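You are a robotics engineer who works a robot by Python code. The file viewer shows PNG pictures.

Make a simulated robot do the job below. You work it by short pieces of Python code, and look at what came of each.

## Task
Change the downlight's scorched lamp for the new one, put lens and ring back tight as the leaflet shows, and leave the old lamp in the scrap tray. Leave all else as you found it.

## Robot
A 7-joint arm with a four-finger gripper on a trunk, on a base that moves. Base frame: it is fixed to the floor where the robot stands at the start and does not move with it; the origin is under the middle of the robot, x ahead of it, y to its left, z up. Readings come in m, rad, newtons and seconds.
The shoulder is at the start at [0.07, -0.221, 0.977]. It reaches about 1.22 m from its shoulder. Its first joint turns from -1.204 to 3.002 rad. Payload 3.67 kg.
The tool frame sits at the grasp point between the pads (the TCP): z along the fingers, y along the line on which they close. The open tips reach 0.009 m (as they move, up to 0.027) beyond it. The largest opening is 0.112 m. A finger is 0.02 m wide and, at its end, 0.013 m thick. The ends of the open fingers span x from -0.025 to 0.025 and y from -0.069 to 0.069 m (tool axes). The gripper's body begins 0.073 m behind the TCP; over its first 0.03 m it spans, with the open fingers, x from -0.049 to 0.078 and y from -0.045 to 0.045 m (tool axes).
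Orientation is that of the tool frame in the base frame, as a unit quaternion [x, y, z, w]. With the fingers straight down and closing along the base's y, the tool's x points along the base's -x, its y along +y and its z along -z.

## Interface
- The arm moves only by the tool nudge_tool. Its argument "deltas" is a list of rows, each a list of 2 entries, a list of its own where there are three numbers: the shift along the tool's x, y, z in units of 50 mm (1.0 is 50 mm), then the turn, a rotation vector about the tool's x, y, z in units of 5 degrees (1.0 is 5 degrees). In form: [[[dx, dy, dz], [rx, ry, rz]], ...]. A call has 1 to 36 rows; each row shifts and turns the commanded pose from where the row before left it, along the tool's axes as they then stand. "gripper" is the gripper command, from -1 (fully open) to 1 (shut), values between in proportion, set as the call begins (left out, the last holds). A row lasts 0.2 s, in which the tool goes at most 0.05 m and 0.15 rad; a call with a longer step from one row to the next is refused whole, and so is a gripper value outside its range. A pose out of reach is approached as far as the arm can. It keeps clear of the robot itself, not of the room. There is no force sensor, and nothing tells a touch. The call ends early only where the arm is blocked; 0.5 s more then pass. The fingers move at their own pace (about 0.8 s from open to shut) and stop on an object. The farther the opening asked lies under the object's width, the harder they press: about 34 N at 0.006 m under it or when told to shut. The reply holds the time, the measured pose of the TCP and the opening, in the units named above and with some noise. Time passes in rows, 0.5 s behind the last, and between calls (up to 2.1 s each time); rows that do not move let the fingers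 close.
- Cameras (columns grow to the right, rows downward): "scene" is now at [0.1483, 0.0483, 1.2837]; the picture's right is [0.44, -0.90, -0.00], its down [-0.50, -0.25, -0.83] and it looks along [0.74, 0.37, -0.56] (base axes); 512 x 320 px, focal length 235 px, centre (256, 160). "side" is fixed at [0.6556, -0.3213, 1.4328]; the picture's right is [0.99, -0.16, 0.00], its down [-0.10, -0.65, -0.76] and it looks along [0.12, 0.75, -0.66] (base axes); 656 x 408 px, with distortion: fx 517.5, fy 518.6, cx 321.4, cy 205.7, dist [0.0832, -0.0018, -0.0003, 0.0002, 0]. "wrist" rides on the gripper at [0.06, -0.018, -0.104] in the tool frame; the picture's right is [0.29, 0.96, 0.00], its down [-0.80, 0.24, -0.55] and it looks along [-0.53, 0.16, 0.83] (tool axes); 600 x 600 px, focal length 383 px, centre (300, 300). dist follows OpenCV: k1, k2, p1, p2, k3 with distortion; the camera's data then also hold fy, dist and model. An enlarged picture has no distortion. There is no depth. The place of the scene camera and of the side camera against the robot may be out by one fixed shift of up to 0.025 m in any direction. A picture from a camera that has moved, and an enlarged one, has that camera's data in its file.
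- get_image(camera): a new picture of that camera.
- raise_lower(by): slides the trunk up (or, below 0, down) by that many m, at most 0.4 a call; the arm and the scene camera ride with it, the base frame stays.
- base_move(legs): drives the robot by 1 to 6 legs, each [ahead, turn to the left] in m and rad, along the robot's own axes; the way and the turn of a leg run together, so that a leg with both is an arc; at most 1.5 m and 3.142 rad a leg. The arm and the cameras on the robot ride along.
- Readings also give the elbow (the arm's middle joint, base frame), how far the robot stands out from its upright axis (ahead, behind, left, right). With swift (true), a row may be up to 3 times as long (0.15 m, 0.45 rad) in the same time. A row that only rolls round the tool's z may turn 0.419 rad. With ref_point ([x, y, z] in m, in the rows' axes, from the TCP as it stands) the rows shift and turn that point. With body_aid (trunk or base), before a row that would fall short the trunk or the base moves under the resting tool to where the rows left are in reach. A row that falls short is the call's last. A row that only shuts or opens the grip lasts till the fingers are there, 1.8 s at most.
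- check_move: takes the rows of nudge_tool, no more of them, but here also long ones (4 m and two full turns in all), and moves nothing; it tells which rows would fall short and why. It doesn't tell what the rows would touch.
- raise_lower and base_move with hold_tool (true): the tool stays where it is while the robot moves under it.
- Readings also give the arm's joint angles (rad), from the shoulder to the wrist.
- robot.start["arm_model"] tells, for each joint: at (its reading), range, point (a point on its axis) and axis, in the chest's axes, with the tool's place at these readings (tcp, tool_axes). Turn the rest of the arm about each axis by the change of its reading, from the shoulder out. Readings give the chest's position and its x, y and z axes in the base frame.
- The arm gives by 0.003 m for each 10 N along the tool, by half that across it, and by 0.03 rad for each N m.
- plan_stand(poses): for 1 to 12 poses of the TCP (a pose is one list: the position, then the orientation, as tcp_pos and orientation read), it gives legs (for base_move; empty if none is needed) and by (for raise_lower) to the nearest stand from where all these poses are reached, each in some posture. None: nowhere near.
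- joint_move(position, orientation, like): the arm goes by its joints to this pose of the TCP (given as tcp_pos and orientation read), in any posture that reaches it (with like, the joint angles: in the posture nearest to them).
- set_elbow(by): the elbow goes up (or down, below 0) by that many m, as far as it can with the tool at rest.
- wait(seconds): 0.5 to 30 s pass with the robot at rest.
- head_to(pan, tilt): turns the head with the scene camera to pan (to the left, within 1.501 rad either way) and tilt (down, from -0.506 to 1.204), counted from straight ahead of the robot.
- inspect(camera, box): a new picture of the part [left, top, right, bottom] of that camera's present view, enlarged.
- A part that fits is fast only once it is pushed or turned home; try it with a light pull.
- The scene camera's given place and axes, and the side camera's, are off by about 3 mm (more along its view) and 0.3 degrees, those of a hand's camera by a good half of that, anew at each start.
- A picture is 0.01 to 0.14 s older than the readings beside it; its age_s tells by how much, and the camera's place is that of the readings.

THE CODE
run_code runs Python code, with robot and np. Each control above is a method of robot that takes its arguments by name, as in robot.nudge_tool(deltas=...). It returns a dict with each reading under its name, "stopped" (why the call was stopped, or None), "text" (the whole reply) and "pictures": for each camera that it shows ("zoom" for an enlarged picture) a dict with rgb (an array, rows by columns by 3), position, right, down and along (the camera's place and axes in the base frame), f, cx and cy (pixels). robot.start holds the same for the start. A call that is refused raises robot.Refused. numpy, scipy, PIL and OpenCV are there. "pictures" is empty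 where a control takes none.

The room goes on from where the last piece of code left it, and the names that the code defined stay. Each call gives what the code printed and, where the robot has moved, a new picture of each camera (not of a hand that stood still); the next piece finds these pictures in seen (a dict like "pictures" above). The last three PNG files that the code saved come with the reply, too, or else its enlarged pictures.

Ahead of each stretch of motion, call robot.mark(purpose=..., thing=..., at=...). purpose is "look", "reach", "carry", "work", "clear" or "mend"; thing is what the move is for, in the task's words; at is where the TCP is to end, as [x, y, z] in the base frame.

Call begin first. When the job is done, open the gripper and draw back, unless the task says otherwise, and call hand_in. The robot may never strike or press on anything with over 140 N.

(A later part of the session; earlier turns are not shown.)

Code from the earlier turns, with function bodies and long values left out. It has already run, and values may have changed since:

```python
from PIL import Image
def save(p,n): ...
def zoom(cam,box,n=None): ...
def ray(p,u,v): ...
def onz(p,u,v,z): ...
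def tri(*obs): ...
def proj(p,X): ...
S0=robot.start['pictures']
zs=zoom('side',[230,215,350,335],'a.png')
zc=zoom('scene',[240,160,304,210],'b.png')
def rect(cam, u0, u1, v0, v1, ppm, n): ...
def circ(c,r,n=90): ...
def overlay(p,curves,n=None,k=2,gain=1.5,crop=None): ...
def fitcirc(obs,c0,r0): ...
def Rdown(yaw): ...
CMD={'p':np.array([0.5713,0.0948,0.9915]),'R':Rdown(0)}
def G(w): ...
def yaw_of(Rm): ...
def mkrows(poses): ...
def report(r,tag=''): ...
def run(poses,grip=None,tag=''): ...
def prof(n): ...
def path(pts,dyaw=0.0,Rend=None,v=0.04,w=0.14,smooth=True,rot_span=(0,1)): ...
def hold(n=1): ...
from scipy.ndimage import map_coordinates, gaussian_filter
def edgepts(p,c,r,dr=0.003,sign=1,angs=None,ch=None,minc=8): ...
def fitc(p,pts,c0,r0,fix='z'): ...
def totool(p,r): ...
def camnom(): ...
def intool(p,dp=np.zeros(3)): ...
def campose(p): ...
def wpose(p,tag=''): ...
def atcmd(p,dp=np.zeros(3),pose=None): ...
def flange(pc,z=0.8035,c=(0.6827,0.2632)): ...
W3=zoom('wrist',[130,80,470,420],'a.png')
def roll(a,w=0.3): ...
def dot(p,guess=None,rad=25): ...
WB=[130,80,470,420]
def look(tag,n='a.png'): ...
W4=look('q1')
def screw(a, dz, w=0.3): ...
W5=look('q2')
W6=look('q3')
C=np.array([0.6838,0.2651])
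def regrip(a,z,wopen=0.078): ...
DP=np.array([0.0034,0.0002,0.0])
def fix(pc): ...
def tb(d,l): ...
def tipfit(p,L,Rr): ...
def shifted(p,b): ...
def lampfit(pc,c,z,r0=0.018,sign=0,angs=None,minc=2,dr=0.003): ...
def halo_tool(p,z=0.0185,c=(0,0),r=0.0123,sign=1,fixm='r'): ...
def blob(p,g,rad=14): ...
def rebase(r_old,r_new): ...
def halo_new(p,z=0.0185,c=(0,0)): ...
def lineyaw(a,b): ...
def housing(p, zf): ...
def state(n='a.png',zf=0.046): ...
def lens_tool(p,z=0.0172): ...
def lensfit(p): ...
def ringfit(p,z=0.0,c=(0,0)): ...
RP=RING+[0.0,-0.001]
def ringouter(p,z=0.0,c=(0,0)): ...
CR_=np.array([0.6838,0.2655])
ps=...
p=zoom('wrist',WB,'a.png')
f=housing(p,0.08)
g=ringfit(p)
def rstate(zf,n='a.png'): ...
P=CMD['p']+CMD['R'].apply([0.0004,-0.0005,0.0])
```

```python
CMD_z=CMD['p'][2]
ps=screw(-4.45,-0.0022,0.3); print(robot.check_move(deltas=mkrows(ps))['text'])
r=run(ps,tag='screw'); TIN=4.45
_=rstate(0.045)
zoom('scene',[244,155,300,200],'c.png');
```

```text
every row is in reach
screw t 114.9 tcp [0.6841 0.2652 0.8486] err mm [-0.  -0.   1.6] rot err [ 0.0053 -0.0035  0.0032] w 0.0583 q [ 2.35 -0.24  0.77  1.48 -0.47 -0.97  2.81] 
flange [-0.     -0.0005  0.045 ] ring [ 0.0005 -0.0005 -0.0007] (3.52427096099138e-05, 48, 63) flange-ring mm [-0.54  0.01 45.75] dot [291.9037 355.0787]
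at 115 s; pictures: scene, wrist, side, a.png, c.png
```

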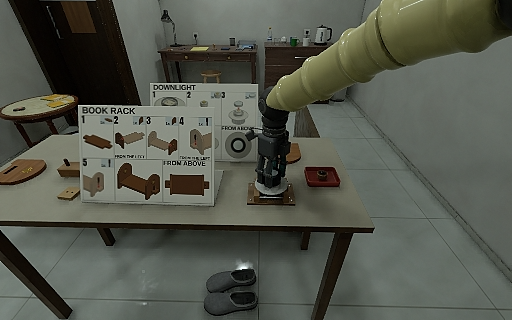

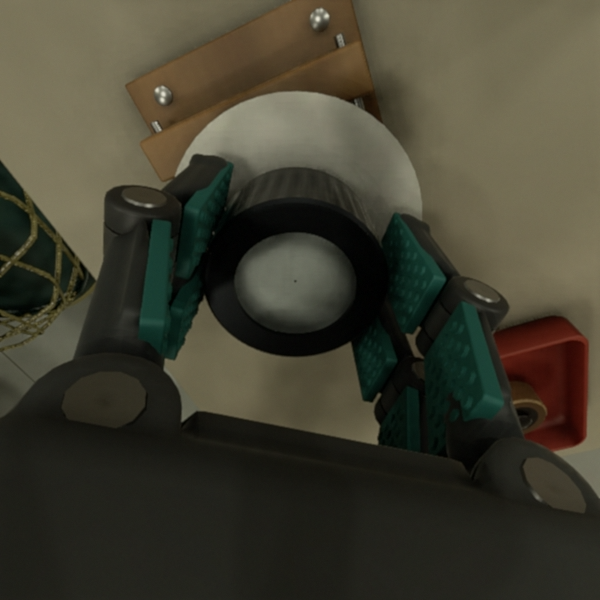

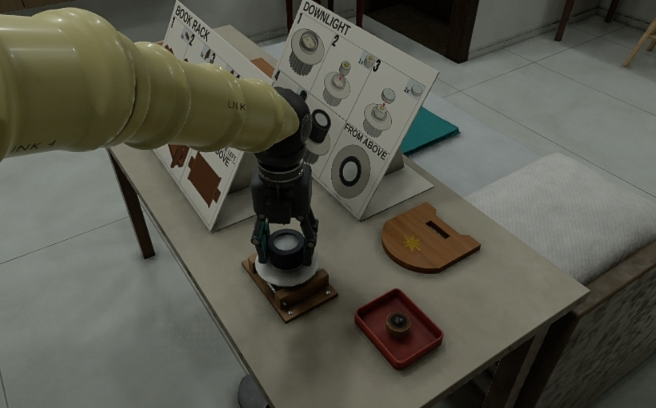

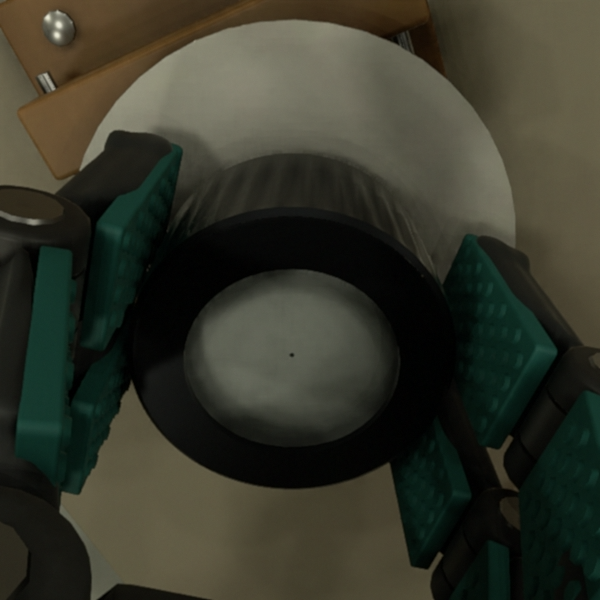

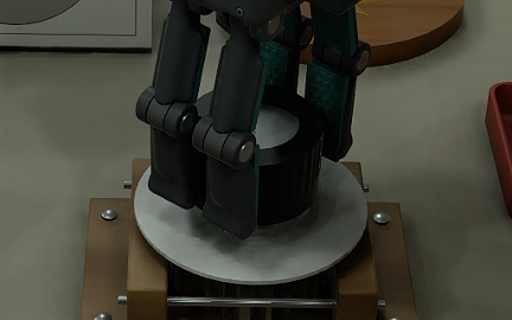

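```python
C=CMD['p'][:2].copy()
robot.mark(purpose='reach',thing='ring',at=[*C,0.8465])
r=regrip(6.05,0.8465)
_=rstate(0.043,'a.png')
robot.mark(purpose='work',thing='ring',at=[*C,0.8445])
ps=screw(-6.05,-0.002,0.35); print(robot.check_move(deltas=mkrows(ps))['text'])
r=run(ps,tag='screw'); TIN+=6.05
_=rstate(0.042,'b.png'); print(TIN/2/np.pi)
```

```text
wind t 119.3 tcp [0.6842 0.2644 0.847 ] err mm [ 0.1 -0.8  0.5] rot err [0.0045 0.0004 0.0049] w 0.0785 q [ 1.79  0.04  1.49  1.48 -1.35 -1.52 -2.82] 
grip t 120.3 tcp [0.6839 0.2648 0.8472] err mm [-0.2 -0.4  0.7] rot err [0.0051 0.0031 0.0049] w 0.0585 q [ 1.79  0.04  1.49  1.48 -1.34 -1.52 -2.82] 
flange [ 0.0002 -0.0003  0.0431] ring [ 0.0007 -0.0007 -0.0026] (4.259643693697336e-05, 48, 58) flange-ring mm [-0.44  0.36 45.76] dot [292.1385 359.2226]
every row is in reach
screw t 124.7 tcp [0.6835 0.2654 0.8467] err mm [-0.6  0.2  2.2] rot err [ 0.0056 -0.0007 -0.004 ] w 0.0585 q [ 2.33 -0.22  0.79  1.48 -0.51 -0.98  2.84] 
flange [ 0.0002 -0.0004  0.0413] ring [ 0.0008 -0.0006 -0.0028] (2.6072536438853655e-05, 48, 63) flange-ring mm [-0.64  0.18 44.15] dot [291.756  363.3521]
1.6711269024649011
at 125 s; pictures: scene, wrist, side, a.png, b.png
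```

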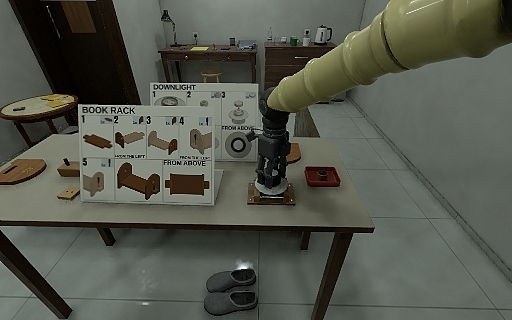

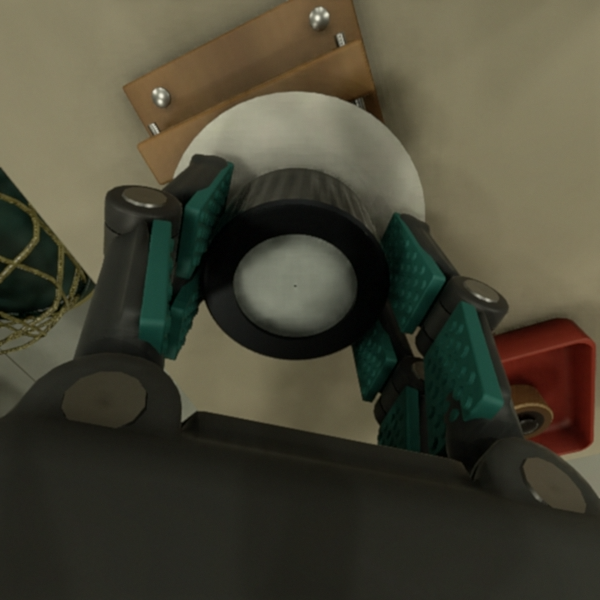

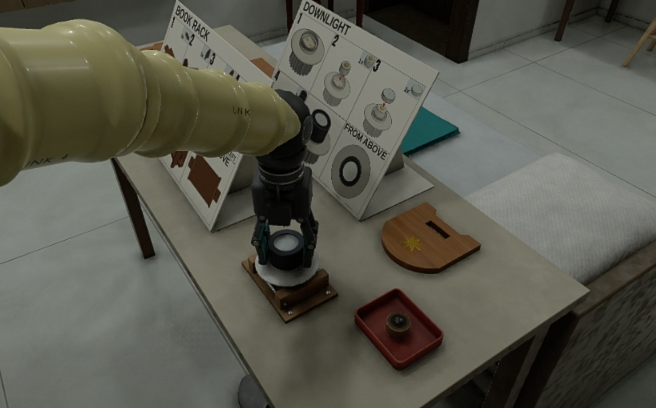

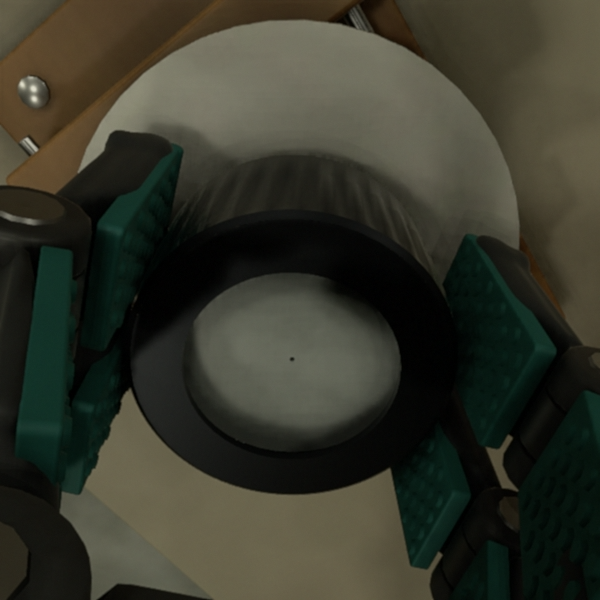

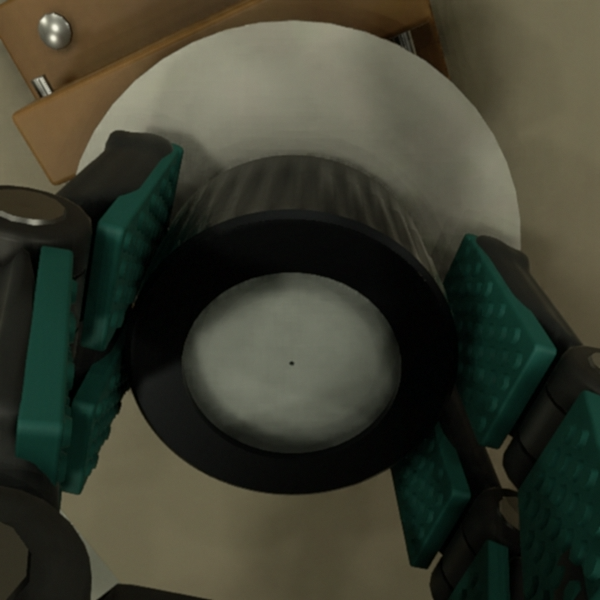

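```python
robot.mark(purpose='reach',thing='ring',at=[*C,0.845])
r=regrip(6.05,0.845)
_=rstate(0.041,'a.png')
robot.mark(purpose='work',thing='ring',at=[*C,0.843])
ps=screw(-6.05,-0.0018,0.35)
r=run(ps,tag='screw'); TIN+=6.05
_=rstate(0.040,'b.png'); print(TIN/2/np.pi)
```

```text
wind t 129.2 tcp [0.6826 0.265  0.8448] err mm [-1.5 -0.2 -0.2] rot err [0.0041 0.0048 0.0049] w 0.0781 q [ 1.78  0.04  1.5   1.48 -1.35 -1.52 -2.81] 
grip t 130.1 tcp [0.6841 0.2655 0.8459] err mm [-0.   0.3  0.9] rot err [0.0051 0.0031 0.0049] w 0.0581 q [ 1.78  0.04  1.5   1.48 -1.35 -1.52 -2.82] 
flange [-0.     -0.0003  0.0417] ring [ 0.0004 -0.0007 -0.0028] (4.201528976193608e-05, 48, 63) flange-ring mm [-0.39  0.37 44.44] dot [291.2971 365.0404]
screw t 134.5 tcp [0.6844 0.2646 0.8439] err mm [ 0.3 -0.6  0.7] rot err [ 0.0044  0.0009 -0.0068] w 0.0581 q [ 2.32 -0.21  0.81  1.48 -0.54 -0.99  2.86] 
flange [-0.     -0.0004  0.0402] ring [ 0.0005 -0.0006 -0.0029] (2.6404302997988516e-05, 48, 63) flange-ring mm [-0.54  0.18 43.1 ] dot [291.3292 369.1577]
2.634014308170868
at 134 s; pictures: scene, wrist, side, a.png, b.png
```

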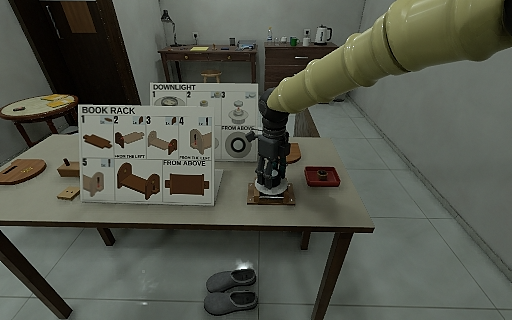

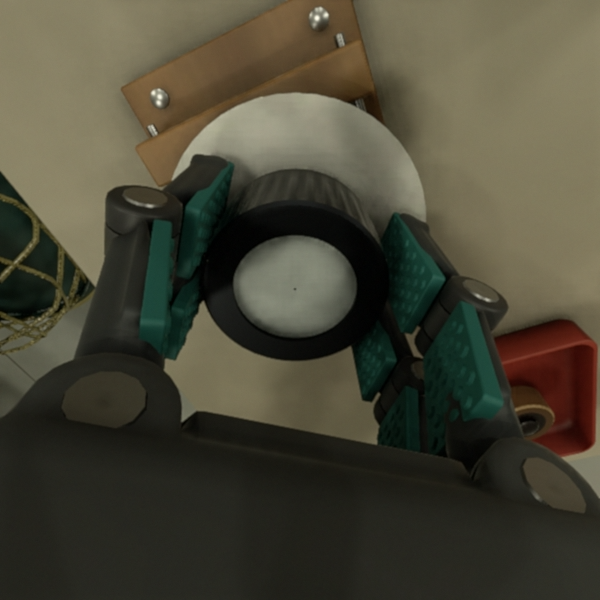

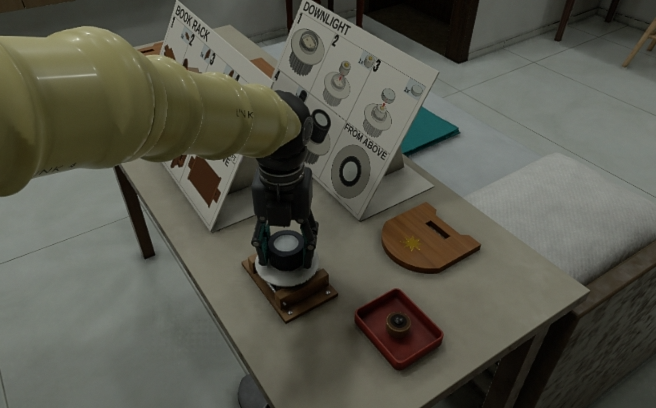

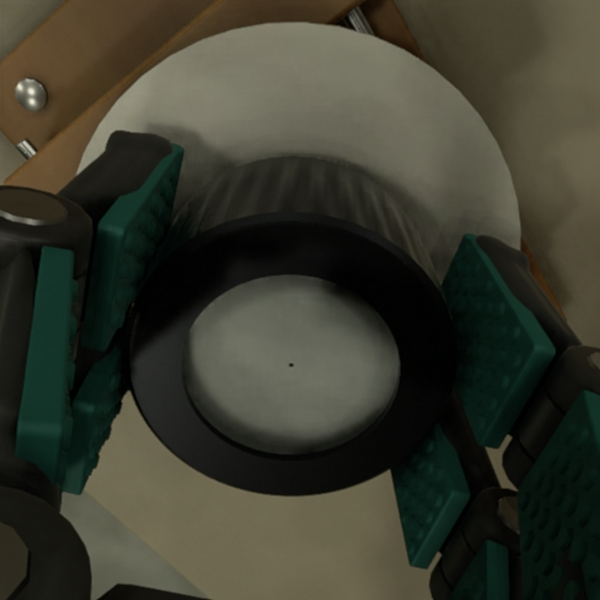

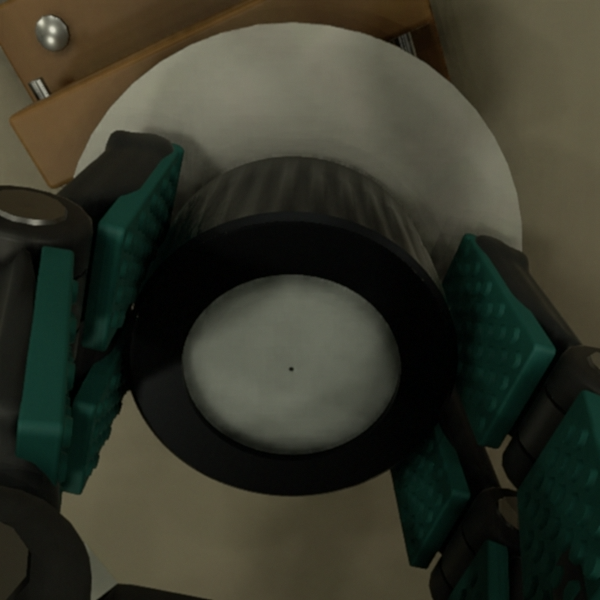

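```python
robot.mark(purpose='reach',thing='ring',at=[*C,0.8435])
r=regrip(5.0,0.8435)
def flutes(p,g):
    t=intool(p,DP); a=np.radians(np.arange(-55,25,0.1)); im=p['rgb'].astype(float).mean(2); s=0
    for dz in np.arange(0.006,0.022,0.001):
        X=np.stack([g[0]+0.0294*np.cos(a),g[1]+0.0294*np.sin(a),g[2]+dz+0*a],1); uv=proj(t,X); s=s+map_coordinates(im,[uv[:,1]-.5,uv[:,0]-.5],order=1)
    s=s/gaussian_filter(s,60)-1
    best=max(range(20,70),key=lambda n:abs((s*np.hanning(len(s))*np.exp(-1j*n*a)).sum()))
    return best,s,a
def phase(p,g,n):
    _,s,a=flutes(p,g); return np.angle((s*np.hanning(len(s))*np.exp(-1j*n*a)).sum())/n
for nm,p in (('W3',W3),('W4',W4),('W5',W5),('W6',W6)):
    g=ringfit(p)[0]; n=flutes(p,g)[0]; print(nm,n)
p0,f0,g0=rstate(0.040,'a.png'); print(flutes(p0,g0)[0])
robot.mark(purpose='work',thing='ring',at=[*C,0.8425])
r=run(screw(-2.1,-0.001,0.3),tag='screw'); TIN+=2.1
p1,f1,g1=rstate(0.040,'b.png'); wpose(p1); print(TIN/2/np.pi,flutes(p1,g1)[0])
```

```text
wind t 138.5 tcp [0.6843 0.2639 0.8437] err mm [ 0.2 -1.3  0.2] rot err [0.0019 0.004  0.0066] w 0.078 q [ 1.82  0.03  1.43  1.48 -1.3  -1.47 -1.78] 
grip t 139.5 tcp [0.6838 0.2639 0.8447] err mm [-0.3 -1.3  1.2] rot err [0.0039 0.0041 0.0046] w 0.0581 q [ 1.83  0.03  1.43  1.48 -1.3  -1.47 -1.78] 
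W3 33
W4 32
W5 33
W6 33
flange [ 0.0004 -0.0004  0.0402] ring [ 0.0003 -0.0006 -0.0021] (5.397747649273088e-05, 53, 63) flange-ring mm [ 0.07  0.2  42.39] dot [293.6611 366.398 ]
32
screw t 141.8 tcp [0.6836 0.264  0.8442] err mm [-0.5 -1.2  1.7] rot err [ 0.0014 -0.0062  0.0106] w 0.0581 q [ 1.98 -0.    1.25  1.48 -1.13 -1.31  0.26] 
flange [ 0.0003 -0.0004  0.0401] ring [ 0.0004 -0.0006 -0.0023] (4.749958298814333e-05, 48, 63) flange-ring mm [-0.11  0.21 42.38] dot [290.9168 364.99  ]
 cam-tcp [0.684  0.2642 0.8445] err mm [-0.1  -1.06  2.  ] rot [ 0.0011 -0.0025  0.0086]
2.9682396886638487 32
at 142 s; pictures: scene, wrist, side, a.png, b.png
```

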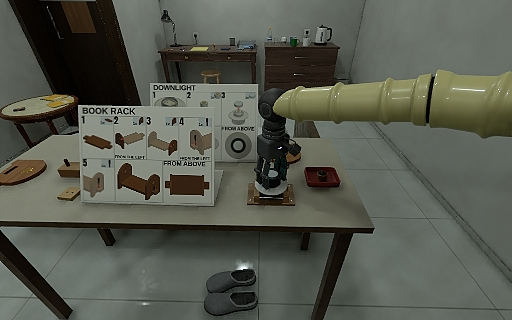

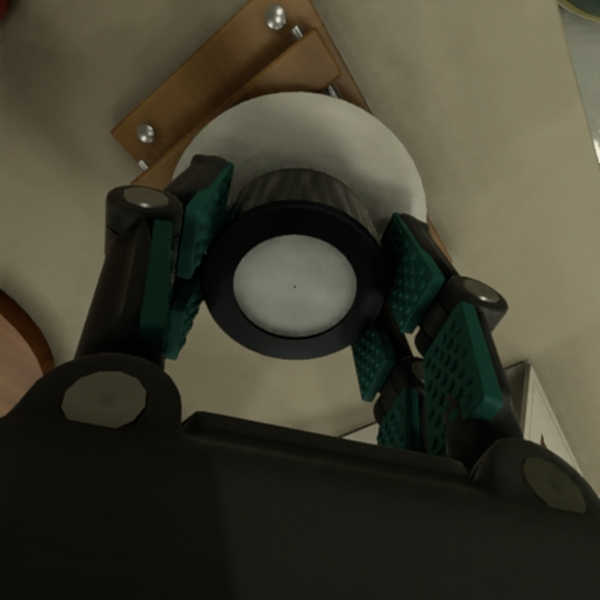

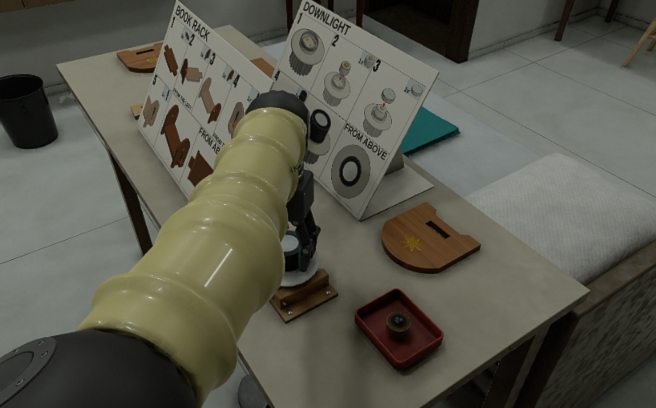

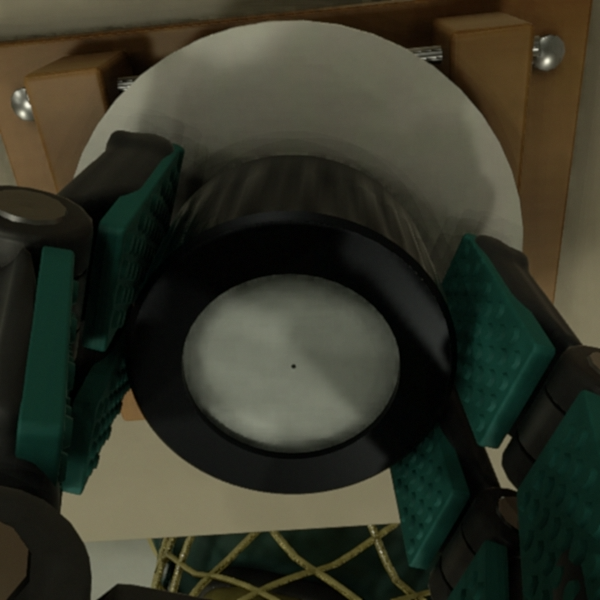

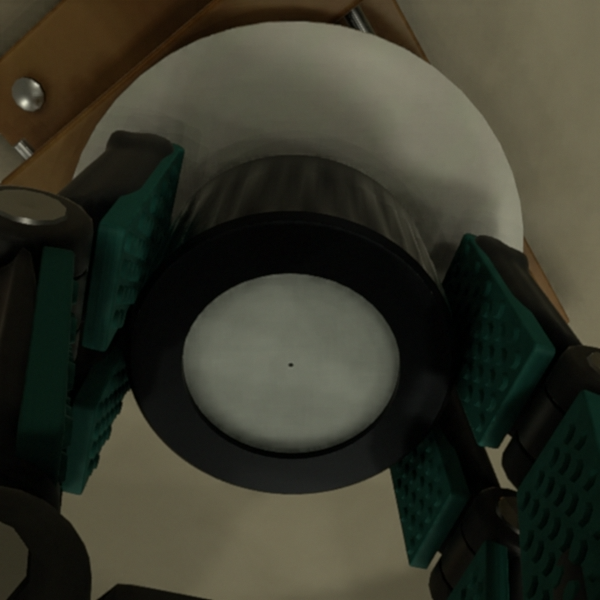

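```python
print('phase',phase(p0,g0,32),phase(p1,g1,32))
def tstep(a,n='a.png'):
    global TIN,r
    r=run(roll(-a,0.13),tag='tighten'); TIN+=a
    p,f,g=rstate(0.040,n); wpose(p); print('turns',round(TIN/2/np.pi,3),'phase',phase(p,g,32)); return p
p2=tstep(0.35)
```

```text
phase -0.029632598811187245 -0.033446874186815224
tighten t 143.0 tcp [0.6848 0.2641 0.8447] err mm [ 0.7 -1.1  2.2] rot err [ 0.0007 -0.0019  0.0312] w 0.0587 q [ 2.01 -0.02  1.21  1.48 -1.08 -1.28  0.57] 
flange [ 0.0003 -0.0005  0.0394] ring [ 0.0005 -0.0005 -0.0029] (3.0597360496150555e-05, 50, 63) flange-ring mm [-0.19 -0.01 42.29] dot [290.8098 367.017 ]
 cam-tcp [0.684  0.2646 0.8426] err mm [-0.09 -0.6   0.1 ] rot [0.003  0.002  0.0301]
turns 3.024 phase 0.09801116004937745
at 143 s; pictures: scene, wrist, side, a.png
```

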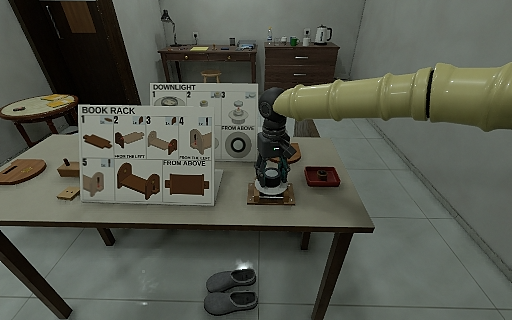

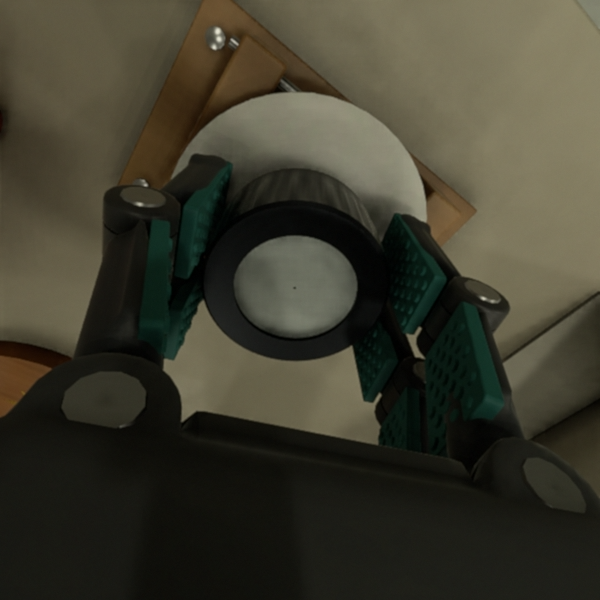

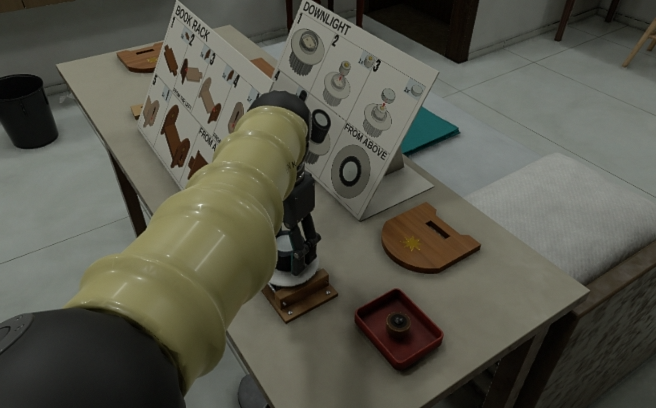

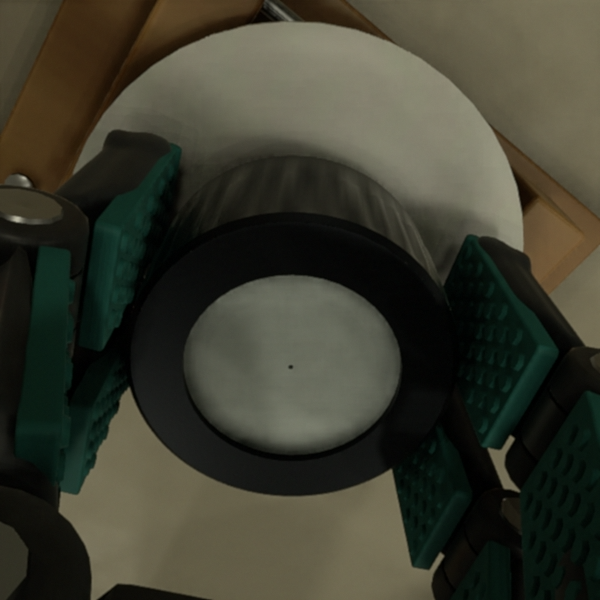

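```python
p3=tstep(0.12,'b.png')
```

```text
tighten t 143.6 tcp [0.6856 0.2651 0.843 ] err mm [ 1.5 -0.1  0.5] rot err [0.0082 0.0005 0.007 ] w 0.0587 q [ 2.03 -0.02  1.19  1.48 -1.05 -1.26  0.7 ] 
flange [ 0.0017 -0.0003  0.0394] ring [ 0.0015 -0.0001 -0.0028] (4.662548493948246e-05, 48, 63) flange-ring mm [ 0.13 -0.13 42.22] dot [293.9925 362.7482]
 cam-tcp [0.685  0.2654 0.8446] err mm [0.88 0.16 2.09] rot [ 0.0068 -0.0014  0.0038]
turns 3.043 phase 0.0622755270710297
at 144 s; pictures: scene, wrist, side, b.png
```

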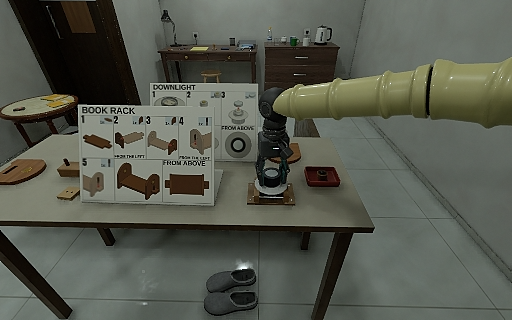

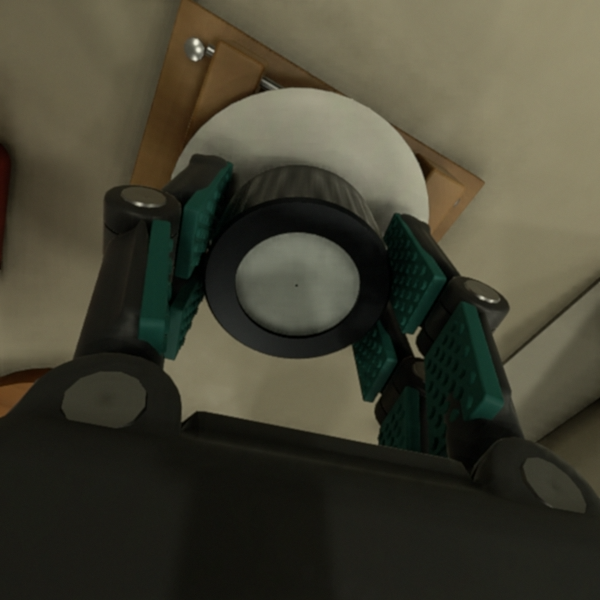

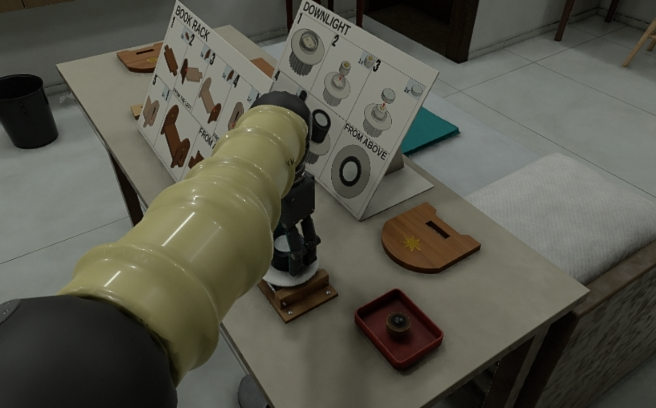

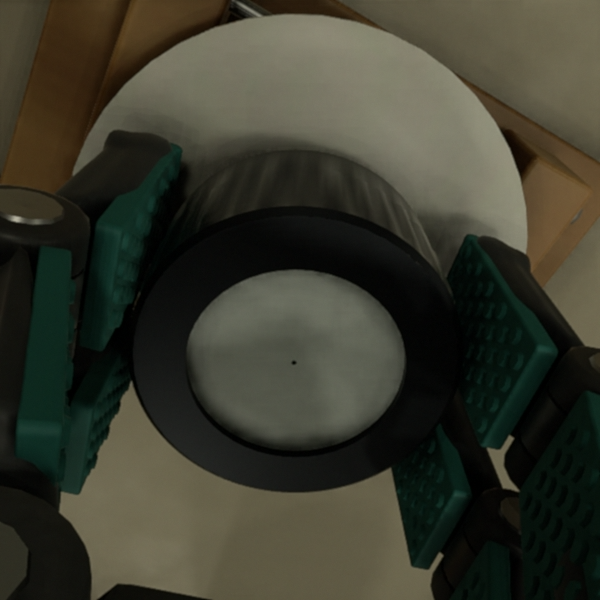

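```python
END=[0.58,0.12,0.99]
robot.mark(purpose='clear',thing='ring',at=END)
r=run(hold(2),grip=-1.0,tag='release')
pe,fe,ge=rstate(0.040,'x.png')
r=run(path([[*C,0.89],[0.655,0.225,0.95],END],v=0.04),tag='back')
ze=zoom('scene',[240,160,304,210]); zse=zoom('side',[230,215,350,335])
def up(a): return np.clip(a*1.6,0,255).astype(np.uint8)
Image.fromarray(np.hstack([up(zc['rgb']),up(ze['rgb'])])).save('a.png')
Image.fromarray(np.hstack([up(zs['rgb']),up(zse['rgb'])])).save('b.png')
Image.fromarray(np.hstack([up(S0['scene']['rgb']),up(robot.get_image(camera='scene')['pictures']['scene']['rgb'])])).save('c.png')
```

```text
release t 144.5 tcp [0.6838 0.2638 0.8423] err mm [-0.3 -1.4 -0.2] rot err [ 0.0063 -0.0001  0.0026] w 0.1121 q [ 2.02 -0.02  1.19  1.48 -1.06 -1.26  0.71] 
flange [ 0.0005 -0.0005  0.0383] ring [ 0.0004 -0.0003 -0.0036] (4.68934532064421e-05, 53, 63) flange-ring mm [ 0.09 -0.17 41.88] dot [291.3302 369.8278]
back t 146.8 tcp [0.5806 0.1202 0.99  ] err mm [0.6 0.2 0. ] rot err [ 0.0088 -0.0014  0.0051] w 0.1121 q [ 2.25  0.3   1.29  1.86 -0.96 -1.36  0.78]
at 147 s; pictures: scene, wrist, side, a.png, b.png, c.png
```

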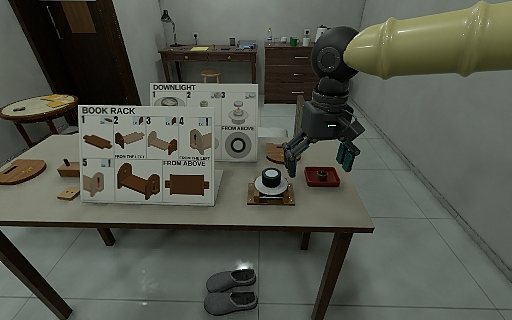

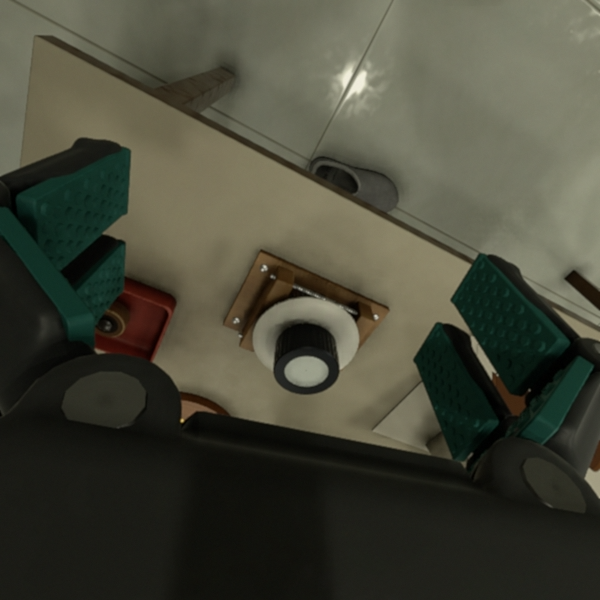

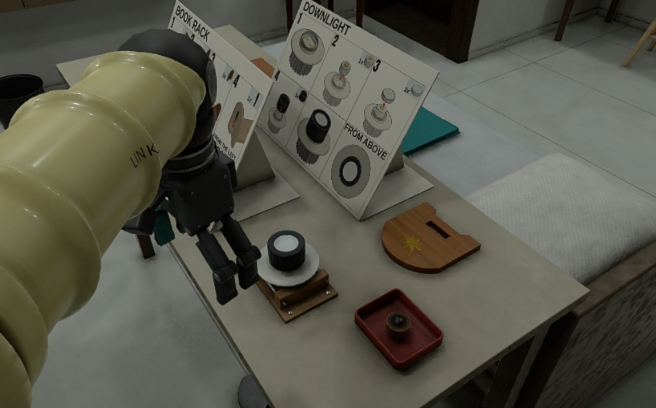

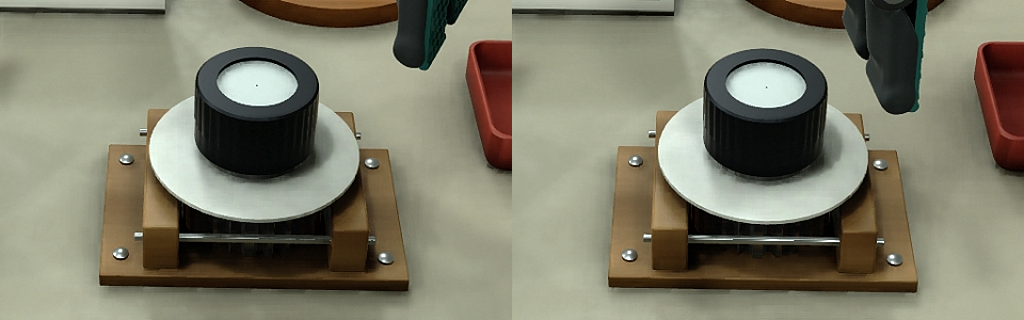

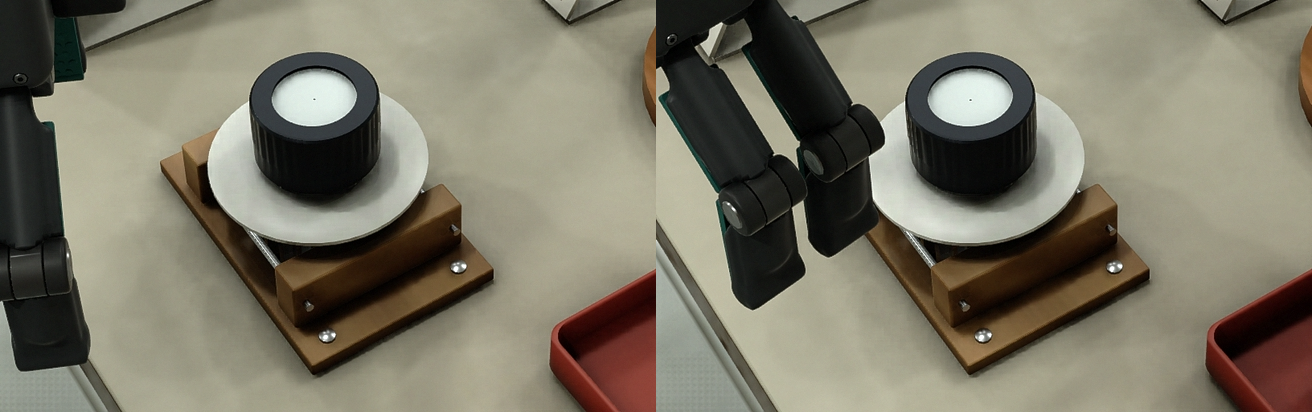

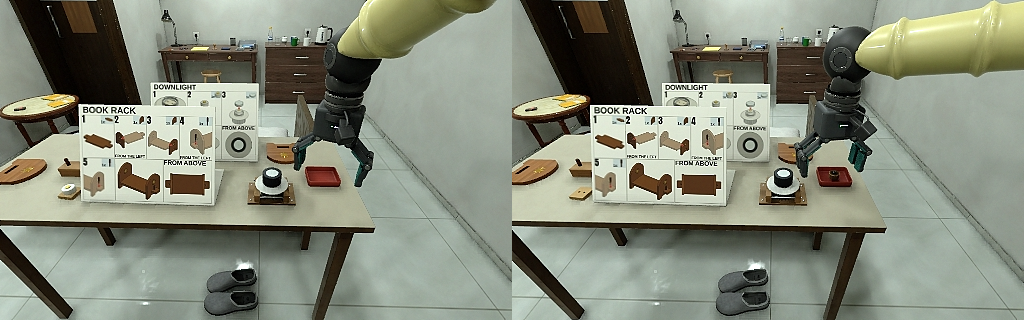

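```python
def edgev(p,u0,u1,v0,v1):
    s=p['rgb'][v0:v1,u0:u1].astype(float).mean((1,2)); d=np.abs(np.diff(s)); i=d.argmax(); w=d[max(0,i-2):i+3]; return v0+1+(w*np.arange(max(0,i-2),max(0,i-2)+len(w))).sum()/w.sum()
for nm,b in (('ring top far',(305,325,44,60)),('hole near',(305,325,118,133)),('ring bottom',(305,330,186,202)),('flange',(305,325,238,252))):
    print(nm,round(edgev(zs,*b),2),round(edgev(zse,*b),2))
print(dot(zs,(314,99),8),dot(zse,(314,99),8),'px per mm of height',zs['f']/0.824*0.70/1000)
zoom('side',[345,280,455,375],'a.png');
```

```text
ring top far 52.34 52.32
hole near 126.19 126.17
ring bottom 194.13 194.56
flange 243.02 243.02
[314.4588  99.3458] [314.5737 100.0206] px per mm of height 1.5194417475728155
at 147 s; pictures: a.png
```

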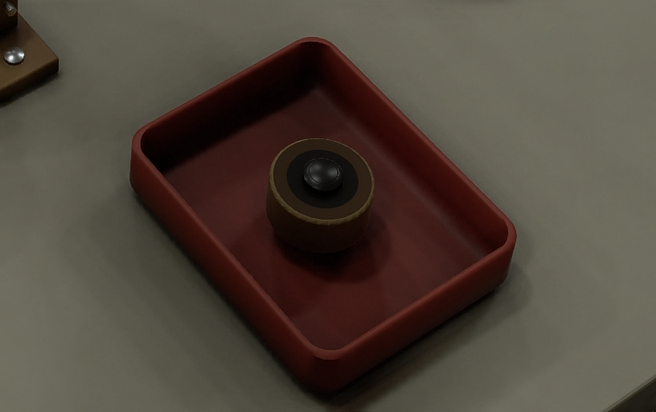

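Request:
hand_in()

```text
Handed in.
```

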